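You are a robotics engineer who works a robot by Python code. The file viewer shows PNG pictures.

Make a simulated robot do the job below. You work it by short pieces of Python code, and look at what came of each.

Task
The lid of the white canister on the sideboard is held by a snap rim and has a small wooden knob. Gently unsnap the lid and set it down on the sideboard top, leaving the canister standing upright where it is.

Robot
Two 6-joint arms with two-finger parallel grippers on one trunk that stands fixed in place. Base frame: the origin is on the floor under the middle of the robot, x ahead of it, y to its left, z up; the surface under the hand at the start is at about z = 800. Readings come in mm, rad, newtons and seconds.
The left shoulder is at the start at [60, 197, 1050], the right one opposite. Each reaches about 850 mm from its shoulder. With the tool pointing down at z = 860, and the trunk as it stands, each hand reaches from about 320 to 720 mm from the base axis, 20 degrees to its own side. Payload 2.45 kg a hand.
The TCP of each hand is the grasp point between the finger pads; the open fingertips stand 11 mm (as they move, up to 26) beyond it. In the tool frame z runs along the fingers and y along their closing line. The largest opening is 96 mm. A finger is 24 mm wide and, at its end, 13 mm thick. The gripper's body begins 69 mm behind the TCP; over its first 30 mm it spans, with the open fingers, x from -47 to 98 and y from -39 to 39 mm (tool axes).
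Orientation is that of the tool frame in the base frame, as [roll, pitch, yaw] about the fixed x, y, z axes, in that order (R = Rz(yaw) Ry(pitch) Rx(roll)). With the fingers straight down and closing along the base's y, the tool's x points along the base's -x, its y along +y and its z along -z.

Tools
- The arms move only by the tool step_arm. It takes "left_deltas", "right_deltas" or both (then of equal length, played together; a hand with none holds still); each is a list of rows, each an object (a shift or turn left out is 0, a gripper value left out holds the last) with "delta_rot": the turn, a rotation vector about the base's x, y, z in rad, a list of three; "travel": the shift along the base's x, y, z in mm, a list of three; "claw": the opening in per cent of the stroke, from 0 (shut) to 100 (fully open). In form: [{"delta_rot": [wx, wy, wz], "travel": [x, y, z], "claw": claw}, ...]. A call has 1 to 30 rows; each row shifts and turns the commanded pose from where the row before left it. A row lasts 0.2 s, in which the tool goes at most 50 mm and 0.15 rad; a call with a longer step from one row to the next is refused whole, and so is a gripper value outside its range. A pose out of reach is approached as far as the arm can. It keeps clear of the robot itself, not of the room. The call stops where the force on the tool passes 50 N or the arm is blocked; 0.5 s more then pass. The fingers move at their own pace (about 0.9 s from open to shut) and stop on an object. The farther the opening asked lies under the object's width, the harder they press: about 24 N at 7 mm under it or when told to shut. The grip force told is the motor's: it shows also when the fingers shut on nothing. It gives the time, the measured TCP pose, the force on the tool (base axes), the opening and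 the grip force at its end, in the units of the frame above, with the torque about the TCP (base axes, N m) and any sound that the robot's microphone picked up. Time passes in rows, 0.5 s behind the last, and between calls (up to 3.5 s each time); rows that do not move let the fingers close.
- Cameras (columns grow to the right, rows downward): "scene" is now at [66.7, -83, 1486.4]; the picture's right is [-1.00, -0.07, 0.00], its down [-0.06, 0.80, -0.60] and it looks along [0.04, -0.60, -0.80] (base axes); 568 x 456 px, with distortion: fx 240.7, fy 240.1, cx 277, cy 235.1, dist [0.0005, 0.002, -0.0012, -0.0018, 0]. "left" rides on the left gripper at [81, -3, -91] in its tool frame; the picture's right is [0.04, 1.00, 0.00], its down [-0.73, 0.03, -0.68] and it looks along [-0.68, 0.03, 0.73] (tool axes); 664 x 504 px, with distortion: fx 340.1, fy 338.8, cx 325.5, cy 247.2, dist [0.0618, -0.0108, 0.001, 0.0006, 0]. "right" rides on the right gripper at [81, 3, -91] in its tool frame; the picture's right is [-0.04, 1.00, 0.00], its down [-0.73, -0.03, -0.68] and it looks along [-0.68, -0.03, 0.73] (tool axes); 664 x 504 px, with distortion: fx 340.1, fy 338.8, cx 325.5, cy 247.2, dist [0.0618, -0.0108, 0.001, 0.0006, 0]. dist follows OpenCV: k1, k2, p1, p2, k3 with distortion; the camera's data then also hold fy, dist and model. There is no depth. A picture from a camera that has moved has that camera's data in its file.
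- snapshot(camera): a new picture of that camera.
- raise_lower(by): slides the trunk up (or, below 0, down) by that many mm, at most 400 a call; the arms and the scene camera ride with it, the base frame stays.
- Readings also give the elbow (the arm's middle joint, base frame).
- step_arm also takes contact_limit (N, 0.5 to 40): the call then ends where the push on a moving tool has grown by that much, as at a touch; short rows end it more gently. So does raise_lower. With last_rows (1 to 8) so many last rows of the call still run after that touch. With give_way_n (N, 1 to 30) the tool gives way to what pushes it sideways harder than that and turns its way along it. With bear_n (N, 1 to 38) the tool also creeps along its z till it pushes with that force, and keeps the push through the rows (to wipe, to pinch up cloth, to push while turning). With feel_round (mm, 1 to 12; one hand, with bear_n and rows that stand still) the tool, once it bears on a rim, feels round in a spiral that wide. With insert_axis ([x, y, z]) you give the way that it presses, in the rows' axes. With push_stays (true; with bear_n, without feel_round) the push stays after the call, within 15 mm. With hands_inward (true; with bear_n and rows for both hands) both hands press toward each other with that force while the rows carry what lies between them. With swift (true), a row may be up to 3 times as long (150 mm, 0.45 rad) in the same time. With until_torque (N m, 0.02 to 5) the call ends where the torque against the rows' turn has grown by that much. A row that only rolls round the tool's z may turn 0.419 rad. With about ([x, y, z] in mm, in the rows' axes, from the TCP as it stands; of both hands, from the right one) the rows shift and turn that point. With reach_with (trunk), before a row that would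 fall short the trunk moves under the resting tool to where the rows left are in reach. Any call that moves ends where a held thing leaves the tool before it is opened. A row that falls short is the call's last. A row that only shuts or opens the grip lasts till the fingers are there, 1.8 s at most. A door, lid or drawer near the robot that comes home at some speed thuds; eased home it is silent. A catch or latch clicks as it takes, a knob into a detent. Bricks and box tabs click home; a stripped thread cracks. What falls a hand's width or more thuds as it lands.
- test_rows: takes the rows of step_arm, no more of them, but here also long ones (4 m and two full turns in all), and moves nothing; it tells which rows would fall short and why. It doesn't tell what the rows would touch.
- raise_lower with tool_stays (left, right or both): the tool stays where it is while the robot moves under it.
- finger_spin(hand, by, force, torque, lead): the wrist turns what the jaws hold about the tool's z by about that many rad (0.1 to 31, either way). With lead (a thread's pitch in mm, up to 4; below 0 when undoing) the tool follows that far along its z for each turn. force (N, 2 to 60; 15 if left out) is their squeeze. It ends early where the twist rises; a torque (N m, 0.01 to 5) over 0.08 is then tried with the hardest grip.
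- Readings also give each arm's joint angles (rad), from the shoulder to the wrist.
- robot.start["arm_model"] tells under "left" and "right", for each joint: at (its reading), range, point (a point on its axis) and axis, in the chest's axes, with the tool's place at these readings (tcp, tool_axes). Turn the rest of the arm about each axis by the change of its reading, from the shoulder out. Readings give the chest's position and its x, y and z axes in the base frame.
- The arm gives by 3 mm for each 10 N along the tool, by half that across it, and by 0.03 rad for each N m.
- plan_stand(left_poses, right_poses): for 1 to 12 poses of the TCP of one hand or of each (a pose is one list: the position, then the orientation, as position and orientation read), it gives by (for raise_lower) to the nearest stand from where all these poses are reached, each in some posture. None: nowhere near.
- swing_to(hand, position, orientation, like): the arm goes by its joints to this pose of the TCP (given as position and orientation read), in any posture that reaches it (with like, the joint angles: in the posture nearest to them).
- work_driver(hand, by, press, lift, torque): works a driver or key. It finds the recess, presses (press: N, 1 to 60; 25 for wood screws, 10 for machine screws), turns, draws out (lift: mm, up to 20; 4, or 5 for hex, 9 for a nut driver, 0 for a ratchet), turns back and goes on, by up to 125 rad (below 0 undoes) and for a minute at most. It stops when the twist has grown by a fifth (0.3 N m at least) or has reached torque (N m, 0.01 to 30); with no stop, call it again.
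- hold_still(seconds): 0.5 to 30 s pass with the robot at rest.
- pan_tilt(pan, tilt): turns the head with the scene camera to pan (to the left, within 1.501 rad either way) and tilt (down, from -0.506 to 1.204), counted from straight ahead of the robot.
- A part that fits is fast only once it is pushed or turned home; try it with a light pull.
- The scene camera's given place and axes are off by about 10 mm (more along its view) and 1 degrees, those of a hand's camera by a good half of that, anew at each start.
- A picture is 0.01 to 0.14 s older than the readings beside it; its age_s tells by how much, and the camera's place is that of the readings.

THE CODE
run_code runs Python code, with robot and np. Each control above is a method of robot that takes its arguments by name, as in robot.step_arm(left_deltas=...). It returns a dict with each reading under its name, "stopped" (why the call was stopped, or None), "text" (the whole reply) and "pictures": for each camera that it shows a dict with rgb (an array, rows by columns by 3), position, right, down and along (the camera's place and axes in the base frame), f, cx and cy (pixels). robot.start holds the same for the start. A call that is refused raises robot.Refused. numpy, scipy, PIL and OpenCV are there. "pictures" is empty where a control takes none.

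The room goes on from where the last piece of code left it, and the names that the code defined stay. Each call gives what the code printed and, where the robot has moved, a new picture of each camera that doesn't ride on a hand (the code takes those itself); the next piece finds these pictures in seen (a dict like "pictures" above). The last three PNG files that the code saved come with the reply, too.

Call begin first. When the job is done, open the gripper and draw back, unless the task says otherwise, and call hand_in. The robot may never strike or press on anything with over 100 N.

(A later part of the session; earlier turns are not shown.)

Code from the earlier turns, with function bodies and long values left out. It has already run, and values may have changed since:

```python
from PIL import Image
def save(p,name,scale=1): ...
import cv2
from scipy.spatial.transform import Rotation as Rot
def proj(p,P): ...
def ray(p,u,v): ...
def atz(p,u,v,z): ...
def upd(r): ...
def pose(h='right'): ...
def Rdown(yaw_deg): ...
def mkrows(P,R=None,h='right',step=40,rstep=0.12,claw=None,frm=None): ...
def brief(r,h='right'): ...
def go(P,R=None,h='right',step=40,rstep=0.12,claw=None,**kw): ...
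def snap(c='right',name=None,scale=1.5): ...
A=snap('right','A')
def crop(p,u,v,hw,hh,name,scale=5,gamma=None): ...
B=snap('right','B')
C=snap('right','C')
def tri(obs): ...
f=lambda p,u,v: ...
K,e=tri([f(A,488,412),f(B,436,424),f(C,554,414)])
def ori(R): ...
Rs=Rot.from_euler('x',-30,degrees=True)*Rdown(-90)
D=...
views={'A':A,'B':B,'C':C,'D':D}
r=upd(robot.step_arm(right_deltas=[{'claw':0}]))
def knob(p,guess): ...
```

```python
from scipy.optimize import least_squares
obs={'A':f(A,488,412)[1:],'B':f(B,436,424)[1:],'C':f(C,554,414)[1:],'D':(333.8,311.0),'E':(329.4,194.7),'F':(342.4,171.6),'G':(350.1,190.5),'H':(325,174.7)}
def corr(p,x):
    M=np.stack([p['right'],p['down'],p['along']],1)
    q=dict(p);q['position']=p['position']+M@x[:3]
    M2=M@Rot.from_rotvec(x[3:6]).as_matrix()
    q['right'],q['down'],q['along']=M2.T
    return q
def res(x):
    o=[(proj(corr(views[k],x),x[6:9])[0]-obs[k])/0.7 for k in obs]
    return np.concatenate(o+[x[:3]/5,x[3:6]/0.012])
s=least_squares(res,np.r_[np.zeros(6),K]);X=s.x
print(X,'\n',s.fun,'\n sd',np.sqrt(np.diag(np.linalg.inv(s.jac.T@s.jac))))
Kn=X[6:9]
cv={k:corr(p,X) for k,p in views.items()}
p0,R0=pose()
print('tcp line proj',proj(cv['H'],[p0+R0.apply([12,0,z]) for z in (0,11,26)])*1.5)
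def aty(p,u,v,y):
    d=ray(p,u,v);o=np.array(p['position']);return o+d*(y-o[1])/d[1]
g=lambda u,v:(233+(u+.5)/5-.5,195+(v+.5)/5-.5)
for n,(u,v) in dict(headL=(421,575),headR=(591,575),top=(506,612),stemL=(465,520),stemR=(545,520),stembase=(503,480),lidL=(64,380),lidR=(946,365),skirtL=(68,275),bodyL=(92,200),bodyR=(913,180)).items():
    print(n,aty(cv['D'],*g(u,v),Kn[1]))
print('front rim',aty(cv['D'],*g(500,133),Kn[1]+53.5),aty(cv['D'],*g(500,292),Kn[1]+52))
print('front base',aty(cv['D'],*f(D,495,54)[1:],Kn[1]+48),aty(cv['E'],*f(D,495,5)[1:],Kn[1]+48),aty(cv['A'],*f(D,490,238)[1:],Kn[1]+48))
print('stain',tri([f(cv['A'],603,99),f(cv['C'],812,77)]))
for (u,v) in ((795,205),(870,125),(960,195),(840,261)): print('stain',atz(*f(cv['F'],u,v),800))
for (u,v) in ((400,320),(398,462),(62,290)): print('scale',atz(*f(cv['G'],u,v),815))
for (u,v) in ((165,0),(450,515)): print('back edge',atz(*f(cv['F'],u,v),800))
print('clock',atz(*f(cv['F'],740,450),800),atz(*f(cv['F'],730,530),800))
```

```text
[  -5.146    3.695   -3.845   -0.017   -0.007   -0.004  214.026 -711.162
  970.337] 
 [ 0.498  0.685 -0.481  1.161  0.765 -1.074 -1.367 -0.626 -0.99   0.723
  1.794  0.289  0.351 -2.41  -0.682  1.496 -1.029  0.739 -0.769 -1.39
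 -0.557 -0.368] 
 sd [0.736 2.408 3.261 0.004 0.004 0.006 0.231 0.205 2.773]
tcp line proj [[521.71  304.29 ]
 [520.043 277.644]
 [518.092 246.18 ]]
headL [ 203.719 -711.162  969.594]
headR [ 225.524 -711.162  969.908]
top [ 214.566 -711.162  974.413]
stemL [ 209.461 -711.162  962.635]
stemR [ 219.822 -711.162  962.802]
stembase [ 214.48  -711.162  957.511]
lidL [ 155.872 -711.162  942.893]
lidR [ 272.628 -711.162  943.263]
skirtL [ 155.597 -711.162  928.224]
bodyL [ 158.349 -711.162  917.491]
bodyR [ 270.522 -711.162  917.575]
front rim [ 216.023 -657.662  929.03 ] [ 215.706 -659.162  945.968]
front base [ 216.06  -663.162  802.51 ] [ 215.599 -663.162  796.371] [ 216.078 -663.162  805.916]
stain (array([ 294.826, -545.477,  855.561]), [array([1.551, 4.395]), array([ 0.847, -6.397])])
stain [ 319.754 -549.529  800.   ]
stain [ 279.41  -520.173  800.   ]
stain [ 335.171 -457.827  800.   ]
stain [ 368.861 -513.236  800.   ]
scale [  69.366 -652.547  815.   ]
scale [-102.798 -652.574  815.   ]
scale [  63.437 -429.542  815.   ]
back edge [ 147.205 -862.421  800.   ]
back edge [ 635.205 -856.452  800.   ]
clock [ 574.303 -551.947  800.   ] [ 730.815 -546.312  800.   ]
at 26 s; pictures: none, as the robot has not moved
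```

```python
r=go([214,-711,1016],Rdown(-90),step=10)
r=go([214,-711,1014],Rdown(-90),step=10)
r=upd(robot.step_arm(right_deltas=[{'travel':[0,0,-1.2]}]*22,contact_limit=2.0));brief(r)
r=upd(robot.hold_still(seconds=0.6));brief(r)
I=snap('right','I')
```

```text
stopped None | t 26.4 pos [212.5, -709.5, 1018.5] ori [-3.137, -0.002, 1.567] F [0.1, -1.1, -0.5] T [0.01, 0.01, -0.03] w 0.0 gf 19.0 elbow [116.4, -442.4, 1275.7]
    right joints allow a turn about the tool's z of: [2.618, -3.316]
stopped None | t 27.0 pos [214.8, -711.3, 1011.7] ori [3.138, 0.0, 1.567] F [0.4, 0.5, 0.1] T [0.0, 0.0, -0.02] w 0.0 gf 18.9 elbow [118.5, -445.3, 1272.5]
    right joints allow a turn about the tool's z of: [2.618, -3.316]
stopped stopped in row 22 (right hand): the force on the tool changed by as much as was asked; the commanded pose now lies on the row's line, as far along as the tool got | t 31.8 pos [213.6, -713.4, 990.4] ori [3.138, 0.0, 1.567] F [-1.0, 0.4, 2.1] T [0.04, -0.01, 0.01] w 0.0 gf 18.8 elbow [115.4, -446.1, 1267.1]
    right joints allow a turn about the tool's z of: [2.618, -3.316]
    stopped in row 22 (right hand): the force on the tool changed by as much as was asked; the commanded pose now lies on the row's line, as far along as the tool got
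stopped None | t 32.4 pos [213.7, -713.4, 990.4] ori [3.138, 0.0, 1.567] F [-0.8, -0.8, 1.4] T [0.0, 0.0, -0.02] w 0.0 gf 18.2 elbow [115.4, -446.1, 1267.1]
at 32 s; pictures: scene, I.png
```

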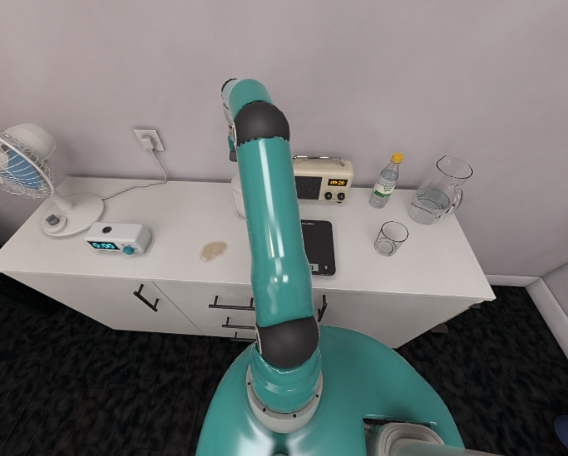

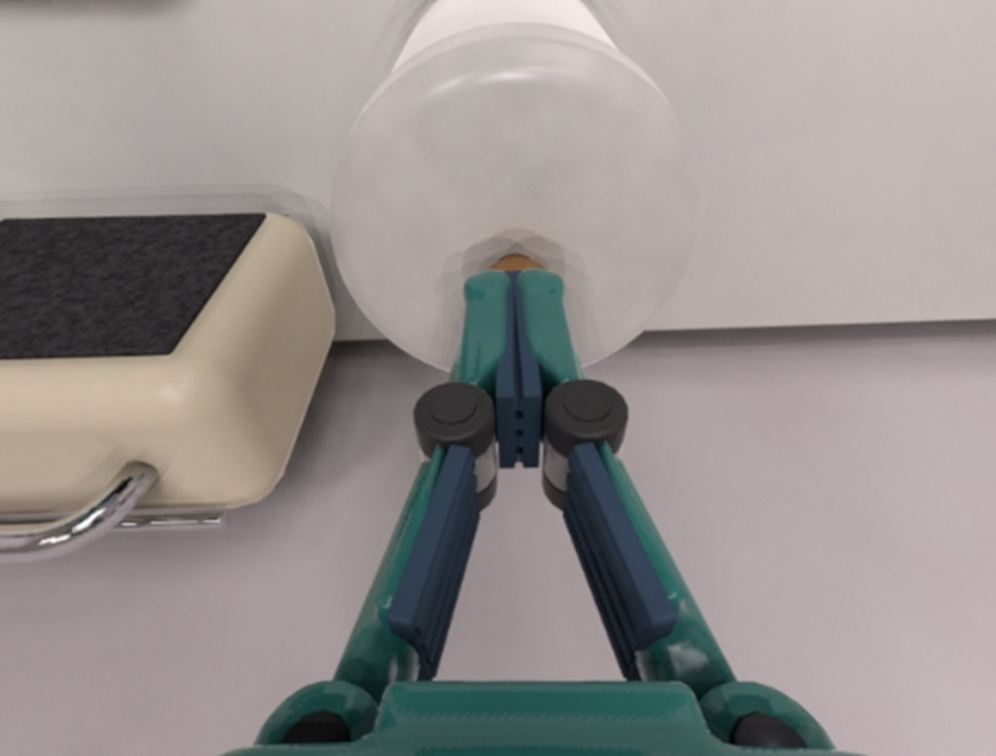

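```python
r=upd(robot.step_arm(right_deltas=[{'travel':[0,0.8,3]},{'travel':[0,0.7,3]},{'claw':40}]));brief(r)
r=upd(robot.step_arm(right_deltas=[{'travel':[0,0,-1.5]}]*12,contact_limit=3.0));brief(r)
r=upd(robot.hold_still(seconds=1.5));brief(r)
J=snap('right','J')
```

```text
stopped None | t 33.5 pos [214.6, -711.3, 995.8] ori [3.139, 0.007, 1.574] F [-0.4, -0.5, -0.4] T [0.0, -0.02, 0.01] w 37.9 gf 0.1 elbow [117.7, -444.9, 1272.8]
    right joints allow a turn about the tool's z of: [2.618, -3.316]
stopped None | t 36.3 pos [215.1, -711.0, 978.1] ori [3.139, 0.007, 1.574] F [0.6, 0.0, 0.8] T [-0.01, -0.01, 0.02] w 37.9 gf 0.0 elbow [115.8, -448.9, 1269.1]
    right joints allow a turn about the tool's z of: [2.618, -3.316]
stopped None | t 37.8 pos [215.2, -711.0, 978.1] ori [3.139, 0.007, 1.574] F [0.2, -0.4, -0.2] T [0.04, 0.03, 0.01] w 37.9 gf 0.0 elbow [115.8, -448.9, 1269.1]
at 38 s; pictures: scene, J.png
```

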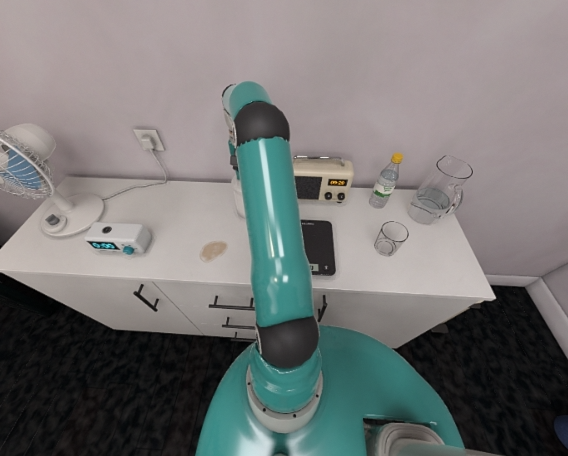

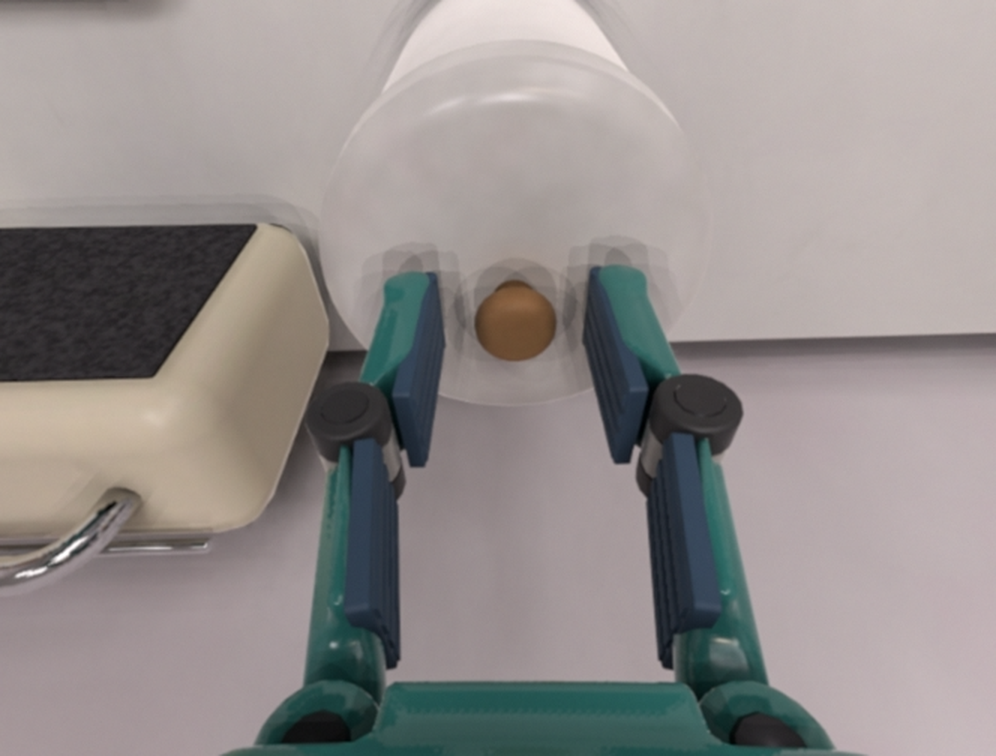

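```python
r=upd(robot.step_arm(right_deltas=[{'claw':27}]));brief(r)
r=upd(robot.step_arm(right_deltas=[{'claw':0}]));brief(r)
r=upd(robot.hold_still(seconds=1.0));brief(r)
L0=snap('right','L0')
```

```text
stopped None | t 38.4 pos [215.5, -711.7, 978.0] ori [3.139, 0.007, 1.574] F [-0.4, -0.9, 0.4] T [-0.02, 0.02, 0.02] w 25.8 gf 0.2 elbow [118.0, -449.0, 1266.4]
    right joints allow a turn about the tool's z of: [2.618, -3.316]
stopped None | t 39.2 pos [214.2, -710.5, 978.1] ori [3.141, 0.007, 1.574] F [0.5, 0.1, 0.1] T [0.02, -0.02, 0.0] w 20.9 gf 24.3 elbow [115.3, -448.9, 1267.2]
    right joints allow a turn about the tool's z of: [2.618, -3.316]
    heard: pop
stopped None | t 40.2 pos [214.2, -710.5, 978.2] ori [3.141, 0.007, 1.574] F [-0.1, 0.0, 0.1] T [0.0, -0.01, 0.01] w 20.9 gf 24.0 elbow [115.3, -448.9, 1267.2]
at 40 s; pictures: scene, L0.png
```

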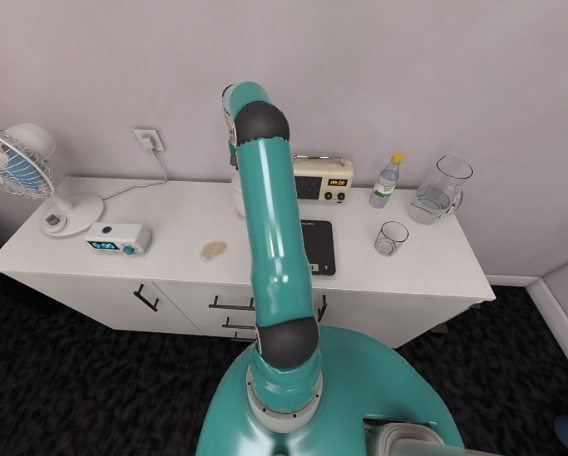

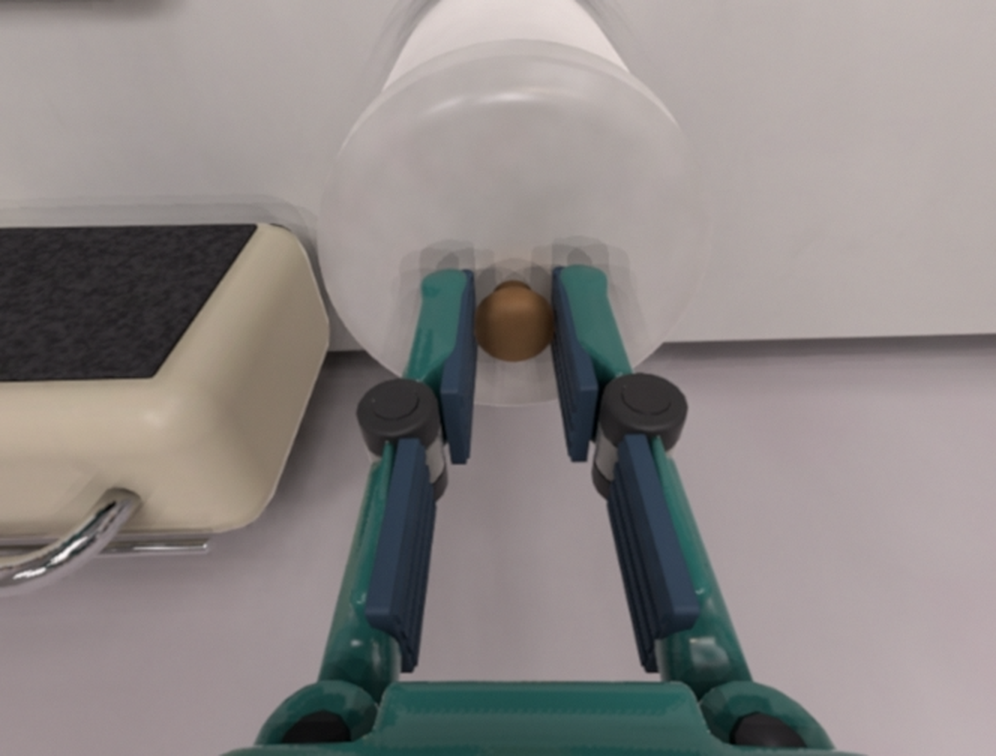

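```python
for i in range(6):
    r=upd(robot.step_arm(right_deltas=[{'travel':[0,0,0.5]},{'travel':[0,0,0.5]},{},{},{}]));brief(r)
    if r['stopped'] or abs(r['right_force'][2])>12: break
L1=snap('right','L1')
```

```text
stopped None | t 41.3 pos [215.4, -710.4, 979.0] ori [3.141, 0.007, 1.574] F [0.0, -0.4, 0.0] T [-0.01, -0.03, -0.04] w 20.9 gf 23.8 elbow [116.5, -446.9, 1268.3]
    right joints allow a turn about the tool's z of: [2.618, -3.316]
stopped None | t 42.4 pos [215.2, -710.7, 979.3] ori [3.141, 0.007, 1.574] F [-0.5, -0.2, -0.6] T [0.02, -0.03, 0.03] w 20.9 gf 24.1 elbow [116.5, -446.9, 1268.3]
    right joints allow a turn about the tool's z of: [2.618, -3.316]
stopped None | t 43.5 pos [215.5, -710.9, 979.5] ori [3.141, 0.007, 1.574] F [1.3, 0.0, -1.0] T [0.02, 0.0, -0.05] w 20.9 gf 24.0 elbow [116.5, -446.9, 1268.3]
    right joints allow a turn about the tool's z of: [2.618, -3.316]
stopped None | t 44.6 pos [214.1, -710.7, 979.6] ori [3.141, 0.007, 1.574] F [0.0, 0.7, -0.9] T [0.03, -0.01, -0.01] w 20.9 gf 24.0 elbow [116.5, -446.9, 1268.3]
    right joints allow a turn about the tool's z of: [2.618, -3.316]
stopped None | t 45.7 pos [214.6, -711.2, 981.8] ori [3.141, 0.007, 1.574] F [0.6, 0.1, -0.6] T [0.01, 0.0, -0.04] w 20.9 gf 24.0 elbow [116.5, -446.9, 1268.3]
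    right joints allow a turn about the tool's z of: [2.618, -3.316]
stopped None | t 46.8 pos [214.4, -711.0, 983.0] ori [3.141, 0.007, 1.574] F [-0.3, -0.2, -1.5] T [-0.02, 0.01, 0.04] w 20.9 gf 24.4 elbow [117.7, -447.2, 1270.4]
    right joints allow a turn about the tool's z of: [2.618, -3.316]
at 47 s; pictures: scene, L1.png
```

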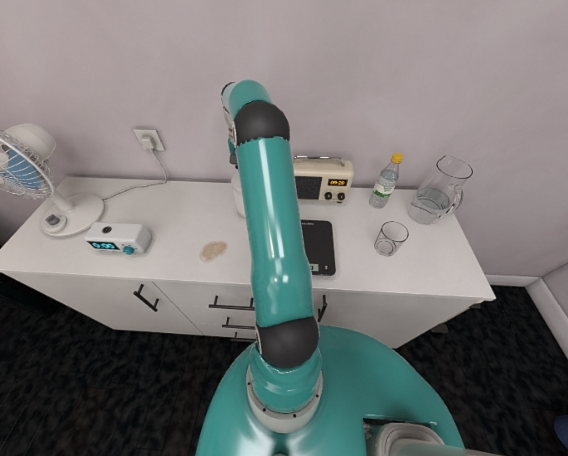

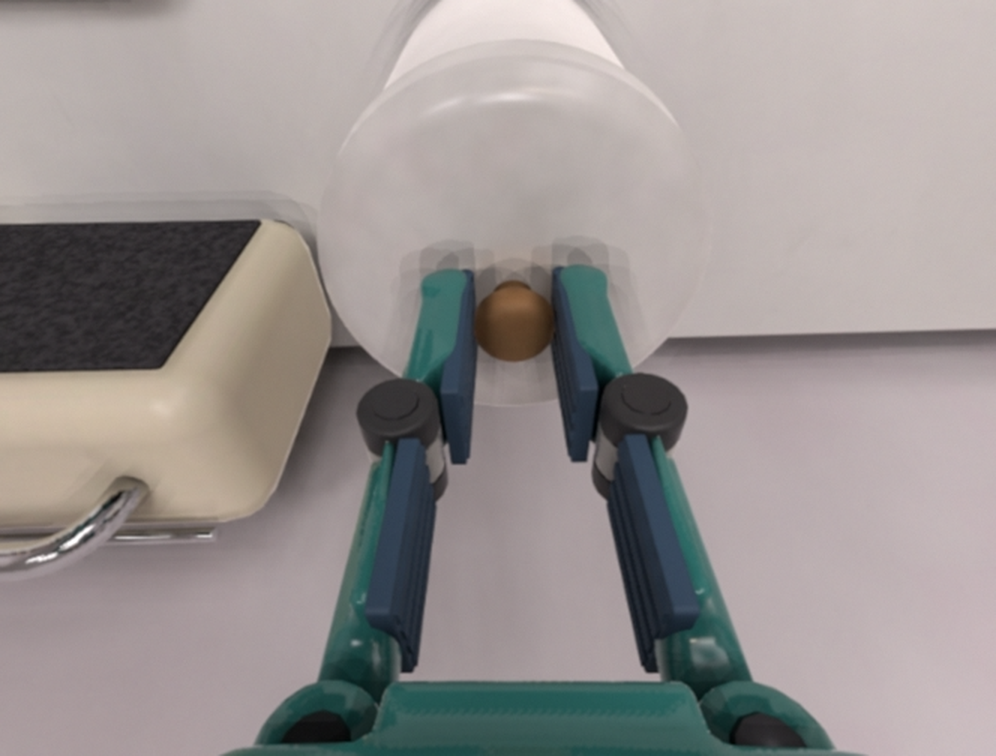

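```python
for i in range(2):
    r=upd(robot.step_arm(right_deltas=[{'travel':[0,0,1]}]*5,contact_limit=4));brief(r)
    if r['stopped']: break
r=upd(robot.hold_still(seconds=1.5));brief(r)
L2=snap('right','L2')
Image.fromarray(np.vstack([p['rgb'][0:90,220:460] for p in (L0,L1,L2)])).resize((960,1080),Image.BICUBIC).save('cmp.png')
```

```text
stopped None | t 48.1 pos [215.9, -710.3, 987.6] ori [3.141, 0.005, 1.574] F [0.0, -0.5, -1.2] T [-0.01, 0.01, -0.02] w 20.9 gf 23.4 elbow [117.0, -443.4, 1267.5]
    right joints allow a turn about the tool's z of: [2.618, -3.316]
stopped None | t 49.5 pos [213.9, -710.3, 992.2] ori [3.141, 0.007, 1.574] F [0.0, 0.7, -0.4] T [0.01, -0.02, 0.02] w 20.9 gf 24.5 elbow [113.7, -442.5, 1271.6]
    right joints allow a turn about the tool's z of: [2.618, -3.316]
stopped None | t 51.0 pos [214.2, -710.4, 992.3] ori [3.141, 0.007, 1.574] F [0.4, 0.0, 0.3] T [-0.02, -0.02, -0.01] w 20.9 gf 24.1 elbow [116.9, -443.1, 1271.6]
at 51 s; pictures: scene, L2.png, cmp.png
```

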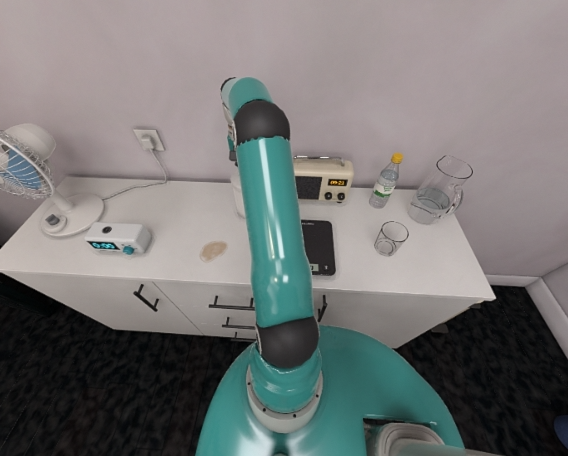

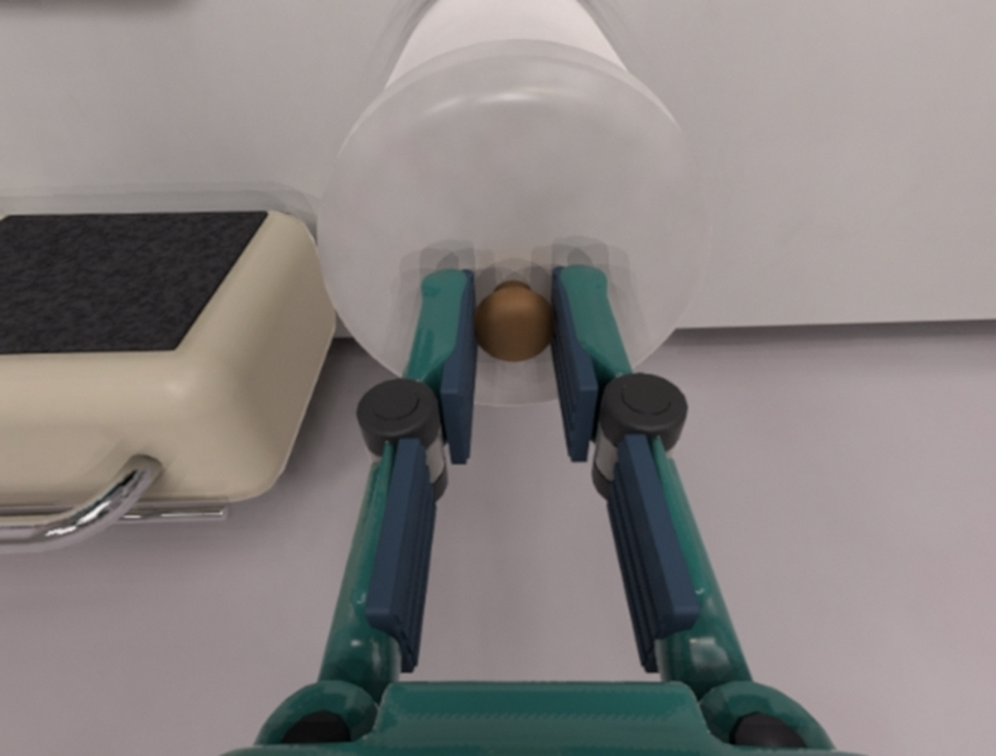

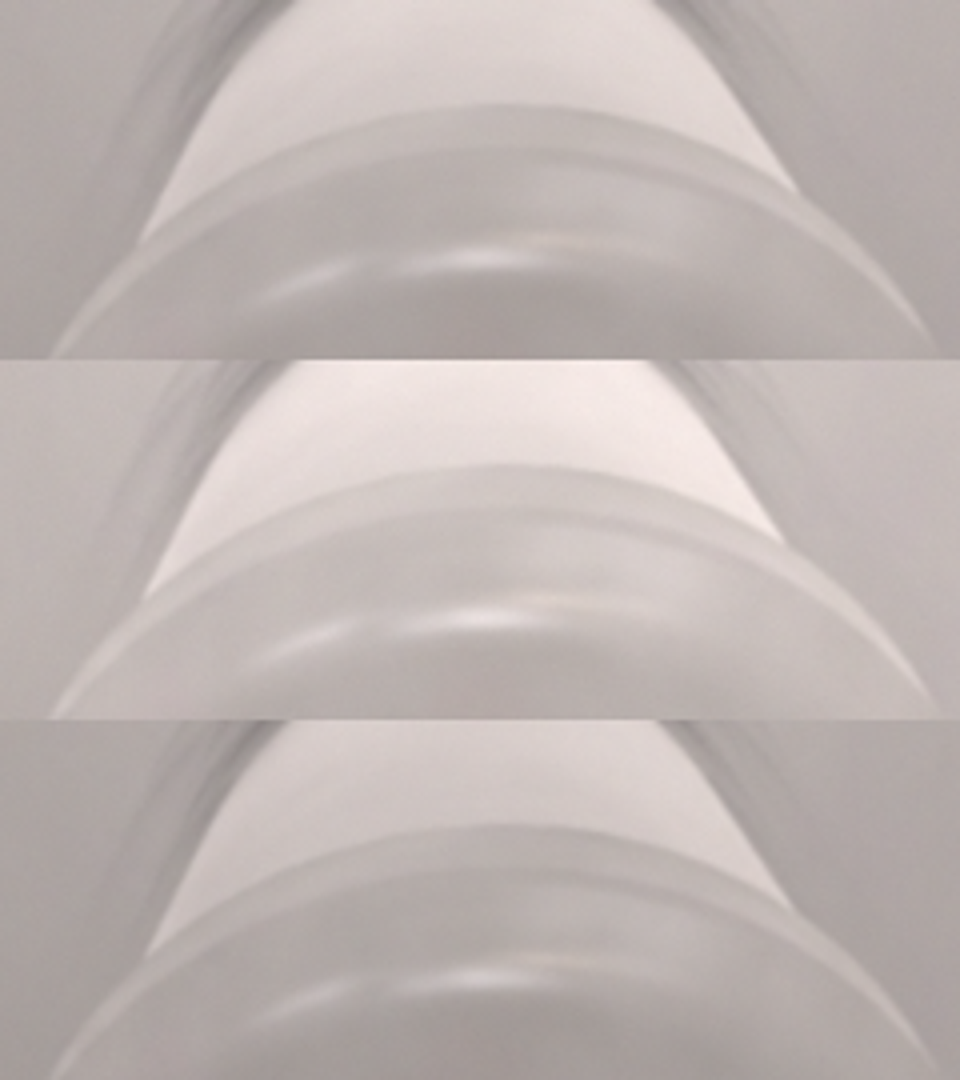

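```python
r=upd(robot.step_arm(right_deltas=[{'travel':[0,0,2]}]*8,contact_limit=4));brief(r)
L3=snap('right','L3')
if not r['stopped']:
    r=upd(robot.step_arm(right_deltas=[{'travel':[0,0,3]}]*7,contact_limit=4));brief(r)
    r=upd(robot.hold_still(seconds=1.5));brief(r)
    L4=snap('right','L4')
```

```text
stopped None | t 53.0 pos [215.6, -711.2, 1011.3] ori [3.141, 0.007, 1.574] F [0.4, -0.2, 0.3] T [0.04, -0.01, 0.0] w 20.9 gf 23.8 elbow [118.0, -442.7, 1270.5]
    right joints allow a turn about the tool's z of: [2.618, -3.316]
stopped None | t 54.7 pos [216.2, -710.6, 1029.1] ori [3.141, 0.007, 1.574] F [-0.8, 0.0, -1.3] T [-0.03, -0.01, 0.02] w 20.9 gf 24.0 elbow [117.8, -437.4, 1275.6]
    right joints allow a turn about the tool's z of: [2.618, -3.316]
stopped None | t 56.2 pos [216.3, -710.7, 1028.7] ori [3.141, 0.007, 1.574] F [0.0, -0.8, -0.8] T [0.07, -0.02, 0.0] w 20.9 gf 24.1 elbow [117.8, -437.4, 1275.6]
at 56 s; pictures: scene, L3.png, L4.png
```

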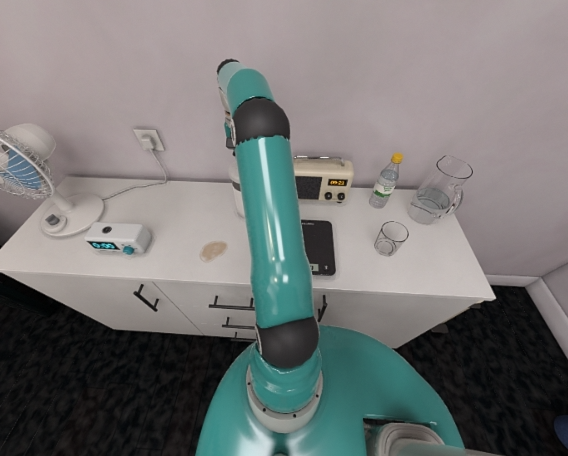

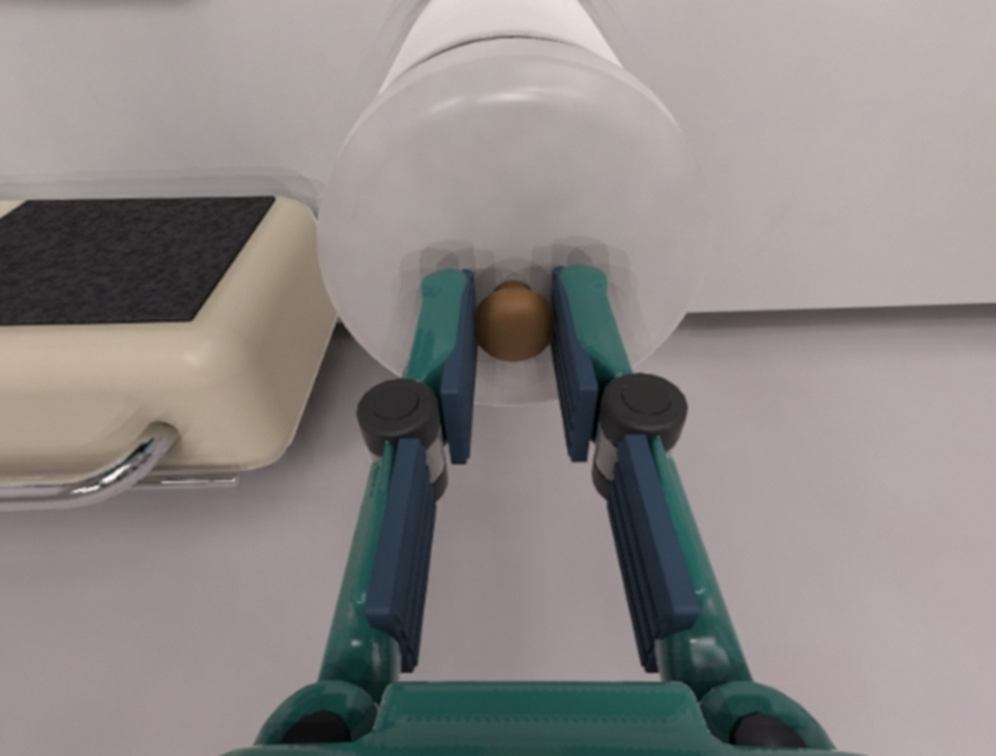

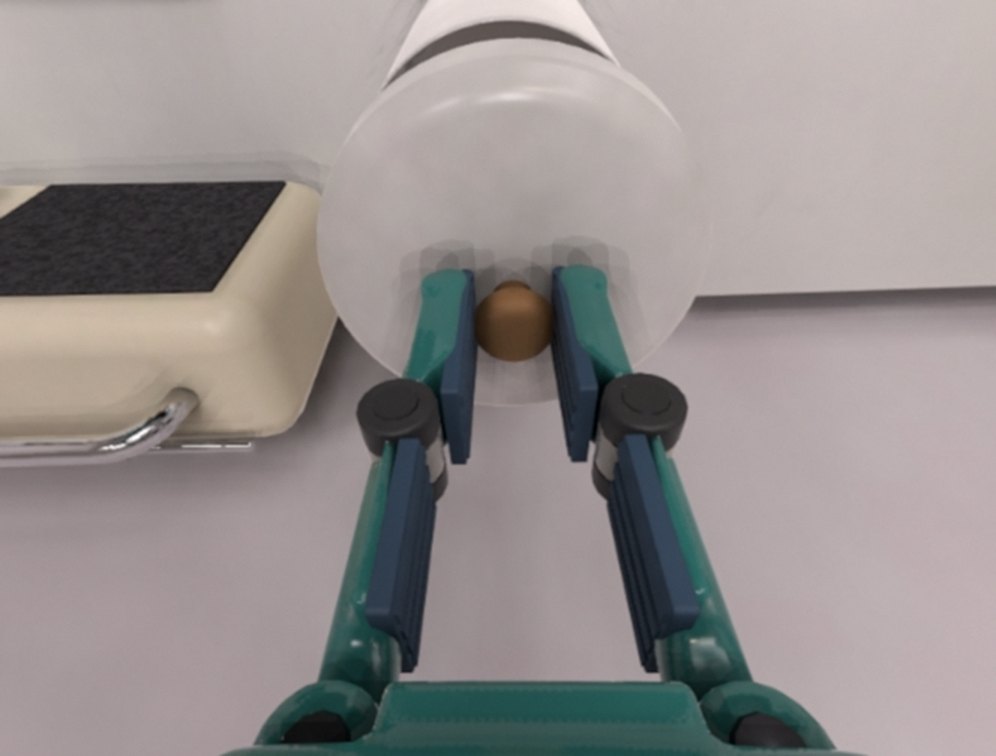

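```python
r=go([216,-711,1045],None,step=8)
r=go([390,-675,1045],None,step=15)
M0=snap('right','M0')
print(robot.test_rows(right_deltas=mkrows([390,-675,840]))['text'])
```

```text
stopped None | t 57.1 pos [216.1, -711.6, 1045.9] ori [3.141, 0.007, 1.574] F [-0.2, 0.0, -0.1] T [0.02, -0.03, 0.02] w 20.9 gf 24.4 elbow [114.2, -440.1, 1275.1]
    right joints allow a turn about the tool's z of: [2.618, -3.316]
stopped None | t 60.1 pos [389.5, -672.8, 1044.2] ori [3.141, 0.007, 1.574] F [0.1, 0.3, -1.1] T [0.03, -0.03, 0.01] w 20.9 gf 24.3 elbow [221.2, -447.7, 1210.1]
    right joints allow a turn about the tool's z of: [2.269, -3.665]
every row is in reach
at 60 s; pictures: scene, M0.png
```

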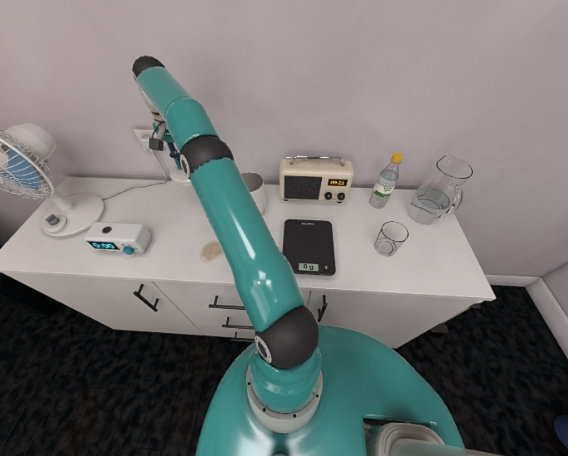

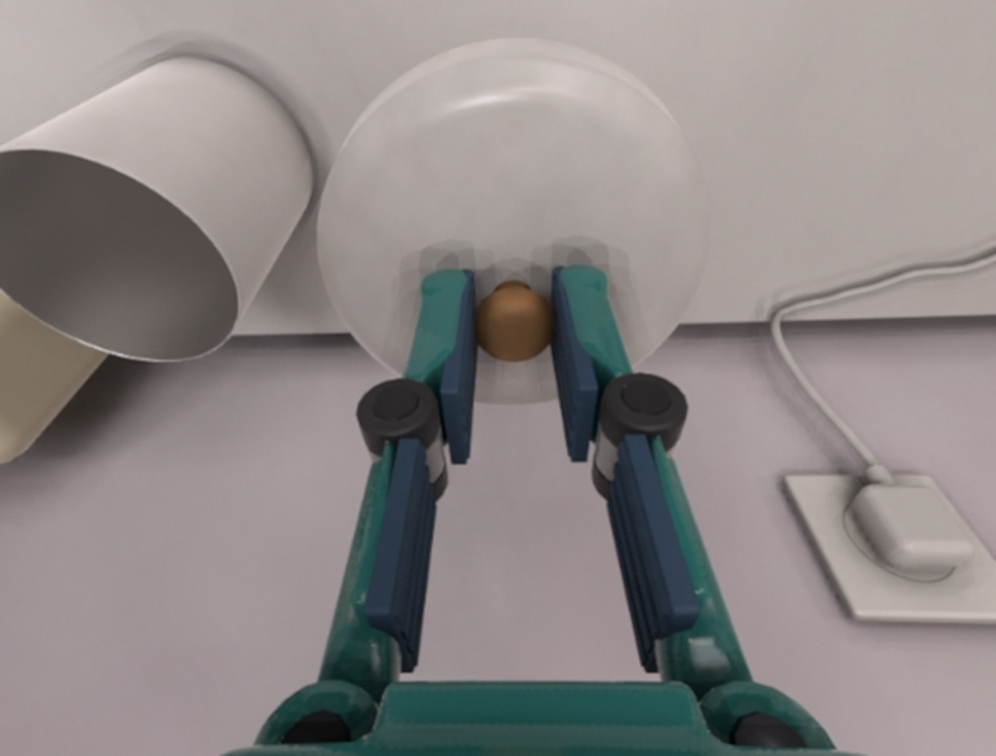

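```python
r=upd(robot.step_arm(right_deltas=[{'travel':[0,0,-10]}]*15,contact_limit=5));brief(r)
M1=snap('right','M1')
if not r['stopped']:
    r=upd(robot.step_arm(right_deltas=[{'travel':[0,0,-1.8]}]*30,contact_limit=2.5));brief(r)
    r=upd(robot.hold_still(seconds=1.0));brief(r)
    M2=snap('right','M2')
```

```text
stopped None | t 66.5 pos [386.5, -673.7, 896.3] ori [3.141, 0.007, 1.574] F [0.3, 0.9, -0.7] T [-0.01, 0.0, -0.05] w 20.9 gf 24.0 elbow [208.7, -460.1, 1197.2]
    right joints allow a turn about the tool's z of: [2.269, -3.665]
stopped stopped in row 24 (right hand): the force on the tool changed by as much as was asked; the commanded pose now lies on the row's line, as far along as the tool got | t 71.7 pos [389.2, -673.2, 856.6] ori [3.141, 0.007, 1.574] F [0.3, -0.4, 1.9] T [0.03, -0.05, -0.04] w 20.9 gf 24.2 elbow [218.2, -465.8, 1181.2]
    right joints allow a turn about the tool's z of: [2.269, -3.665]
    stopped in row 24 (right hand): the force on the tool changed by as much as was asked; the commanded pose now lies on the row's line, as far along as the tool got
stopped None | t 72.7 pos [389.0, -673.2, 856.6] ori [3.141, 0.007, 1.574] F [-0.1, 0.5, 0.7] T [0.0, -0.13, 0.03] w 20.9 gf 23.2 elbow [218.2, -465.8, 1181.2]
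at 73 s; pictures: scene, M1.png, M2.png
```

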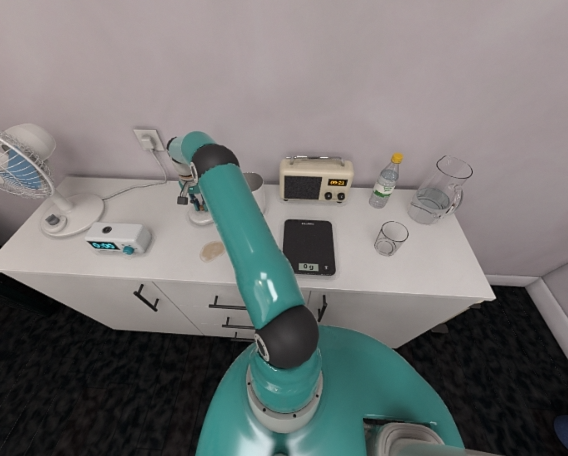

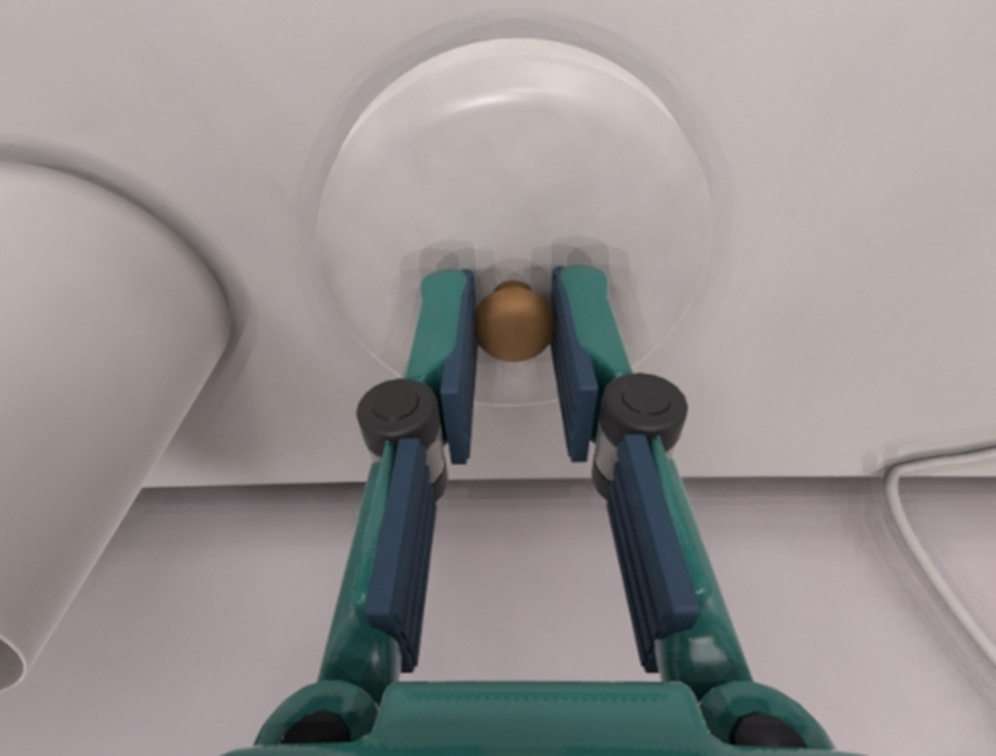

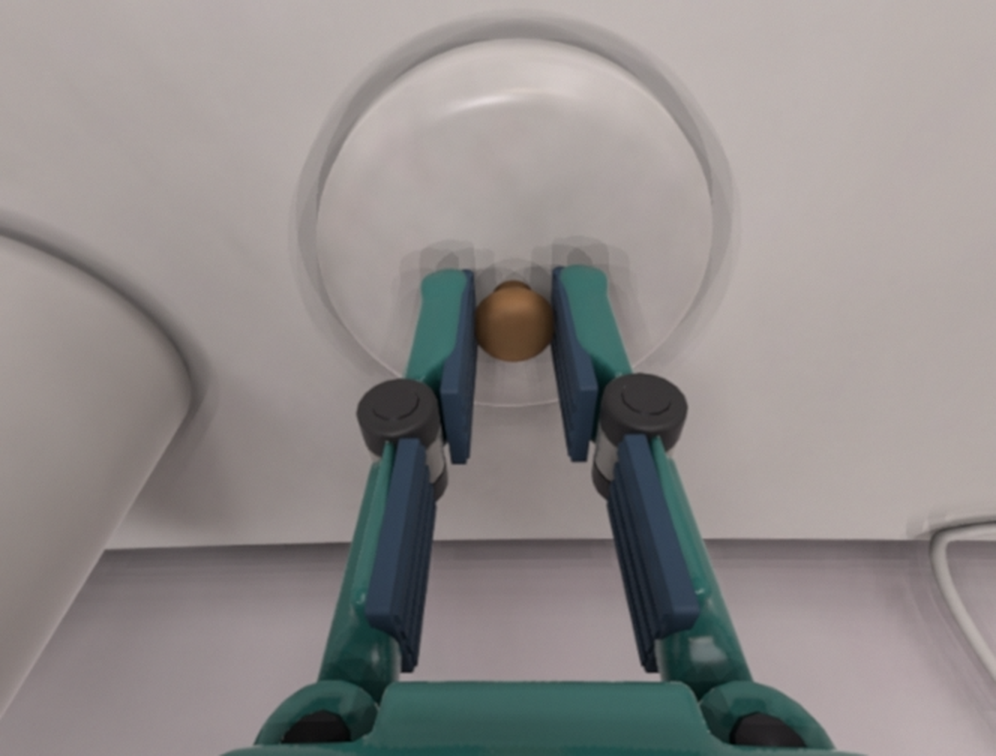

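```python
r=upd(robot.step_arm(right_deltas=[{'travel':[0,0,-0.5]},{'travel':[0,0,-0.5]},{},{},{}]));brief(r)
r=upd(robot.step_arm(right_deltas=[{'claw':28}]));brief(r)
r=upd(robot.step_arm(right_deltas=[{'claw':50}]));brief(r)
r=upd(robot.step_arm(right_deltas=[{'travel':[0,0,6]}]*6));brief(r)
N0=snap('right','N0')
r=go([389,-673,1060],None,step=25)
r=go([300,-560,1090],Rdown(-90),step=30,claw=100)
N1=snap('right','N1')
```

```text
stopped None | t 73.8 pos [389.3, -673.2, 856.6] ori [3.141, 0.007, 1.574] F [0.7, -0.9, 4.5] T [0.05, 0.23, -0.05] w 20.9 gf 24.0 elbow [218.2, -465.8, 1181.2]
    right joints allow a turn about the tool's z of: [2.269, -3.665]
stopped None | t 75.4 pos [388.6, -674.4, 855.5] ori [3.141, 0.007, 1.574] F [0.2, 0.5, -0.4] T [-0.05, 0.01, -0.01] w 26.5 gf 0.1 elbow [214.6, -463.5, 1181.6]
    right joints allow a turn about the tool's z of: [2.269, -3.665]
stopped None | t 76.2 pos [389.1, -674.4, 855.7] ori [-3.141, 0.004, 1.575] F [0.4, 1.4, -0.2] T [-0.02, -0.03, 0.02] w 47.8 gf 0.1 elbow [214.6, -463.5, 1181.6]
    right joints allow a turn about the tool's z of: [2.269, -3.665]
stopped None | t 77.7 pos [388.6, -673.7, 890.3] ori [3.141, 0.004, 1.575] F [0.4, 0.5, -0.1] T [-0.01, 0.02, 0.03] w 47.8 gf 0.0 elbow [213.3, -460.5, 1195.6]
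    right joints allow a turn about the tool's z of: [2.269, -3.665]
stopped None | t 79.6 pos [389.2, -673.1, 1060.0] ori [3.141, 0.004, 1.575] F [0.5, 0.1, -0.6] T [-0.02, 0.0, 0.02] w 47.8 gf 0.0 elbow [227.0, -448.3, 1194.7]
    right joints allow a turn about the tool's z of: [2.269, -3.665]
stopped None | t 81.1 pos [299.4, -559.2, 1090.7] ori [3.134, 0.004, 1.567] F [0.1, 0.3, -0.2] T [0.0, 0.0, -0.02] w 95.7 gf 0.0 elbow [100.9, -352.0, 1348.0]
    right joints allow a turn about the tool's z of: [2.094, -3.665]
at 81 s; pictures: scene, N0.png, N1.png
```

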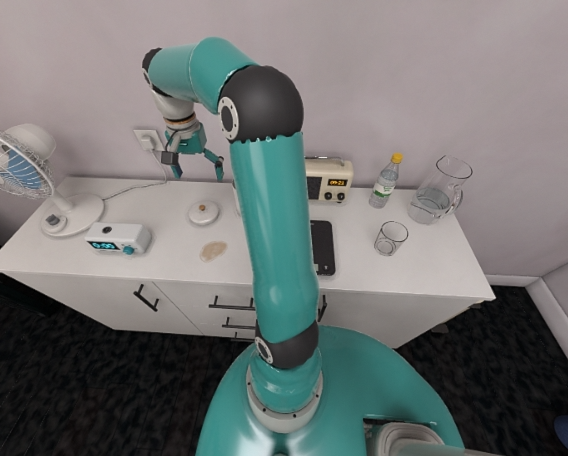

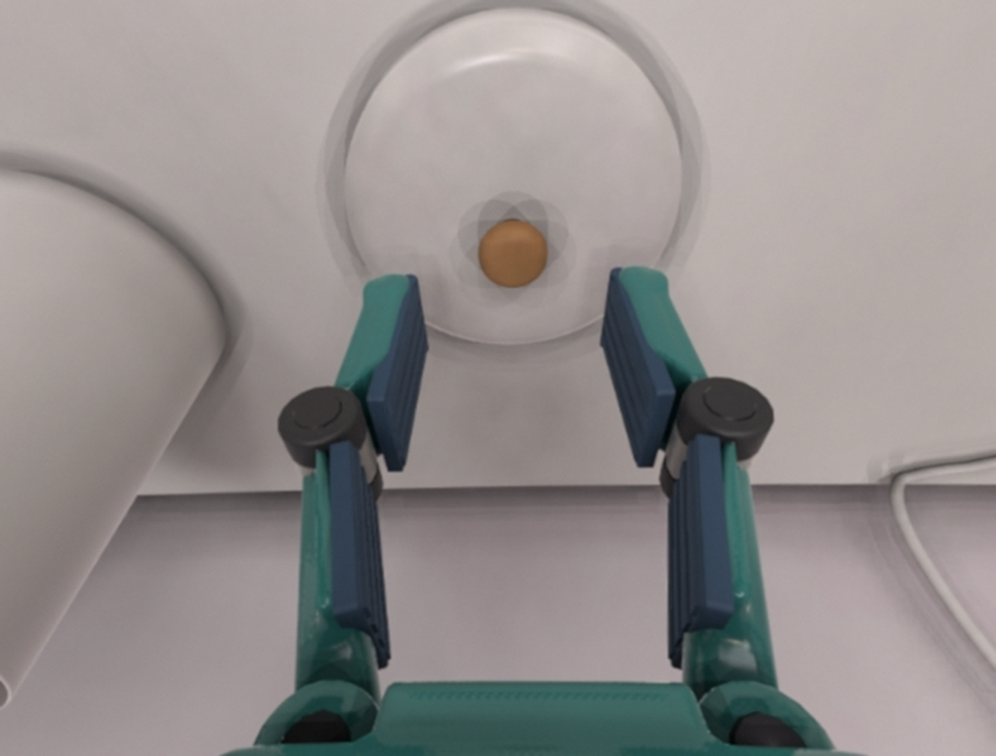

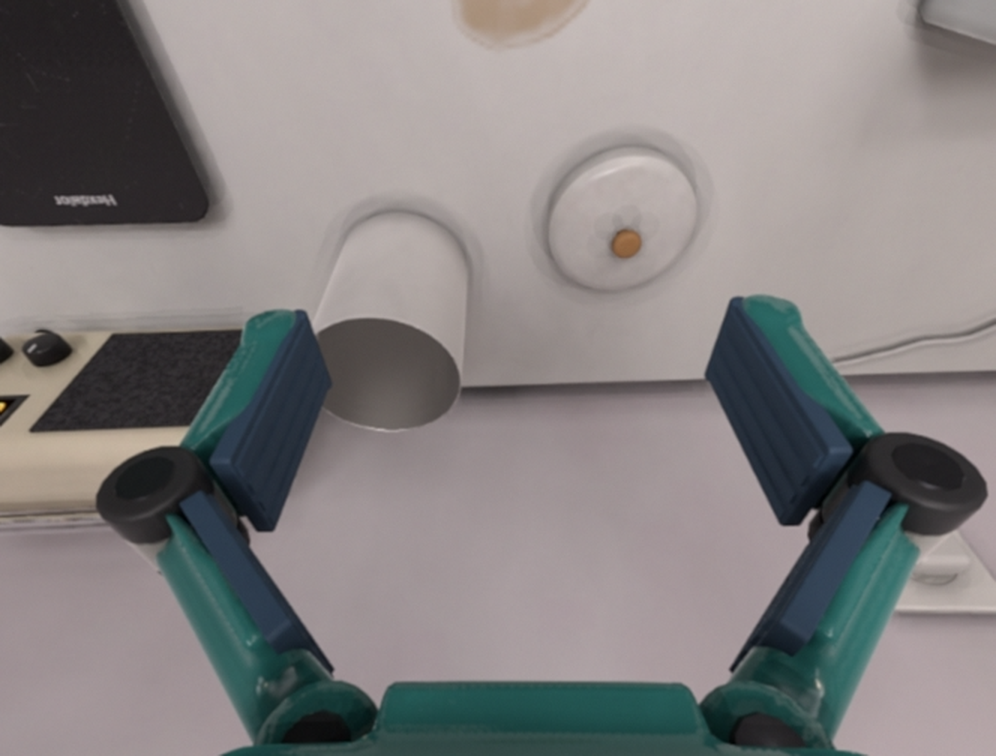

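```python
r=go([230.6,-518.5,1120],Rdown(-90),step=25)
r=upd(robot.hold_still(seconds=2));brief(r)
Z=snap('right','Z')
th=np.linspace(0,2*np.pi,60)
ims=[]
for p in (A,Z):
    q=corr(p,X);im=cv2.resize(p['rgb'],None,fx=3,fy=3,interpolation=cv2.INTER_CUBIC)
    for z in (807,945):
        for u,v in proj(q,np.c_[214+56*np.cos(th),-711+56*np.sin(th),np.full(60,z)]):
            cv2.circle(im,(int(u*3+1),int(v*3+1)),1,(255,0,0),-1)
    ims.append(im[400:950,750:1200])
Image.fromarray(np.hstack(ims)).save('cmp.png')
```

```text
stopped None | t 82.4 pos [231.2, -520.4, 1120.5] ori [-3.141, -0.004, 1.567] F [0.9, 0.2, -0.3] T [0.03, 0.05, -0.04] w 95.7 gf 0.1 elbow [49.3, -301.2, 1369.6]
    right joints allow a turn about the tool's z of: [2.269, -3.665]
stopped None | t 84.4 pos [231.5, -520.5, 1120.5] ori [-3.139, -0.004, 1.567] F [-0.1, -0.6, -0.6] T [0.0, 0.04, 0.01] w 95.7 gf 0.1 elbow [52.0, -301.9, 1369.2]
at 84 s; pictures: scene, Z.png, cmp.png
```

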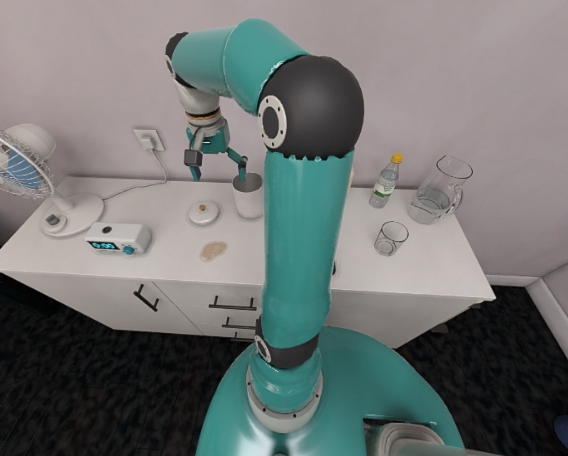

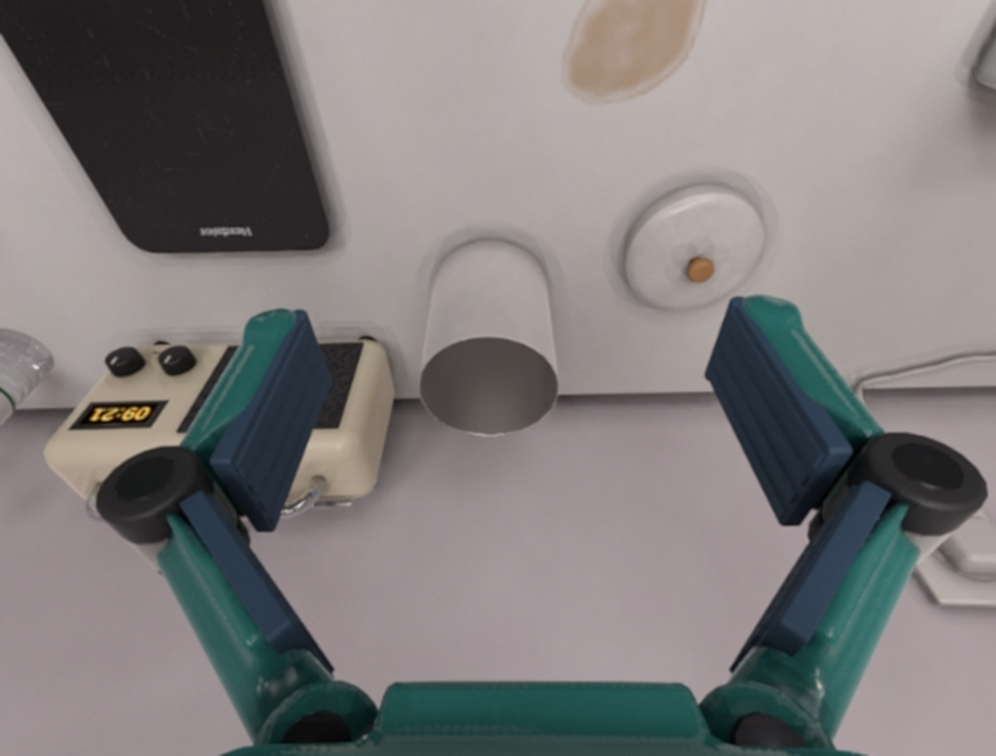

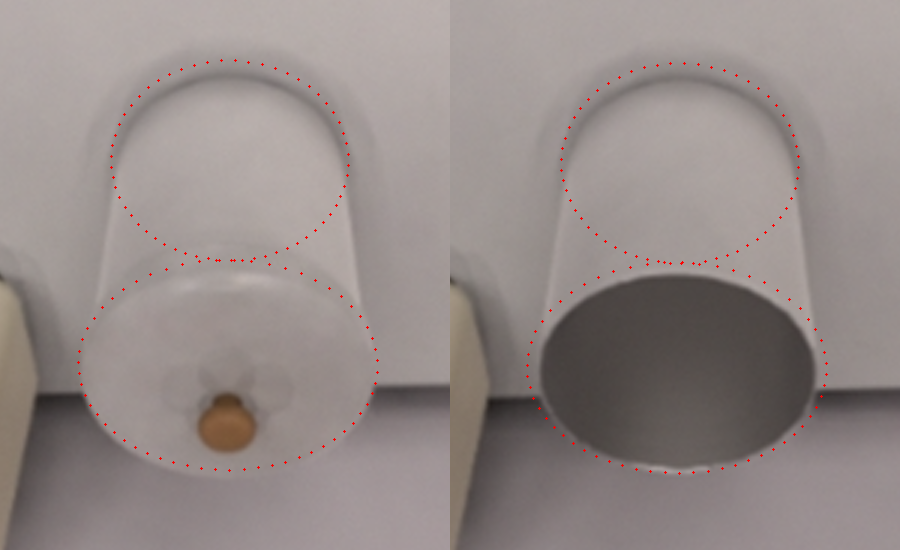

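Request:
hand_in()

```text
Handed in.
```

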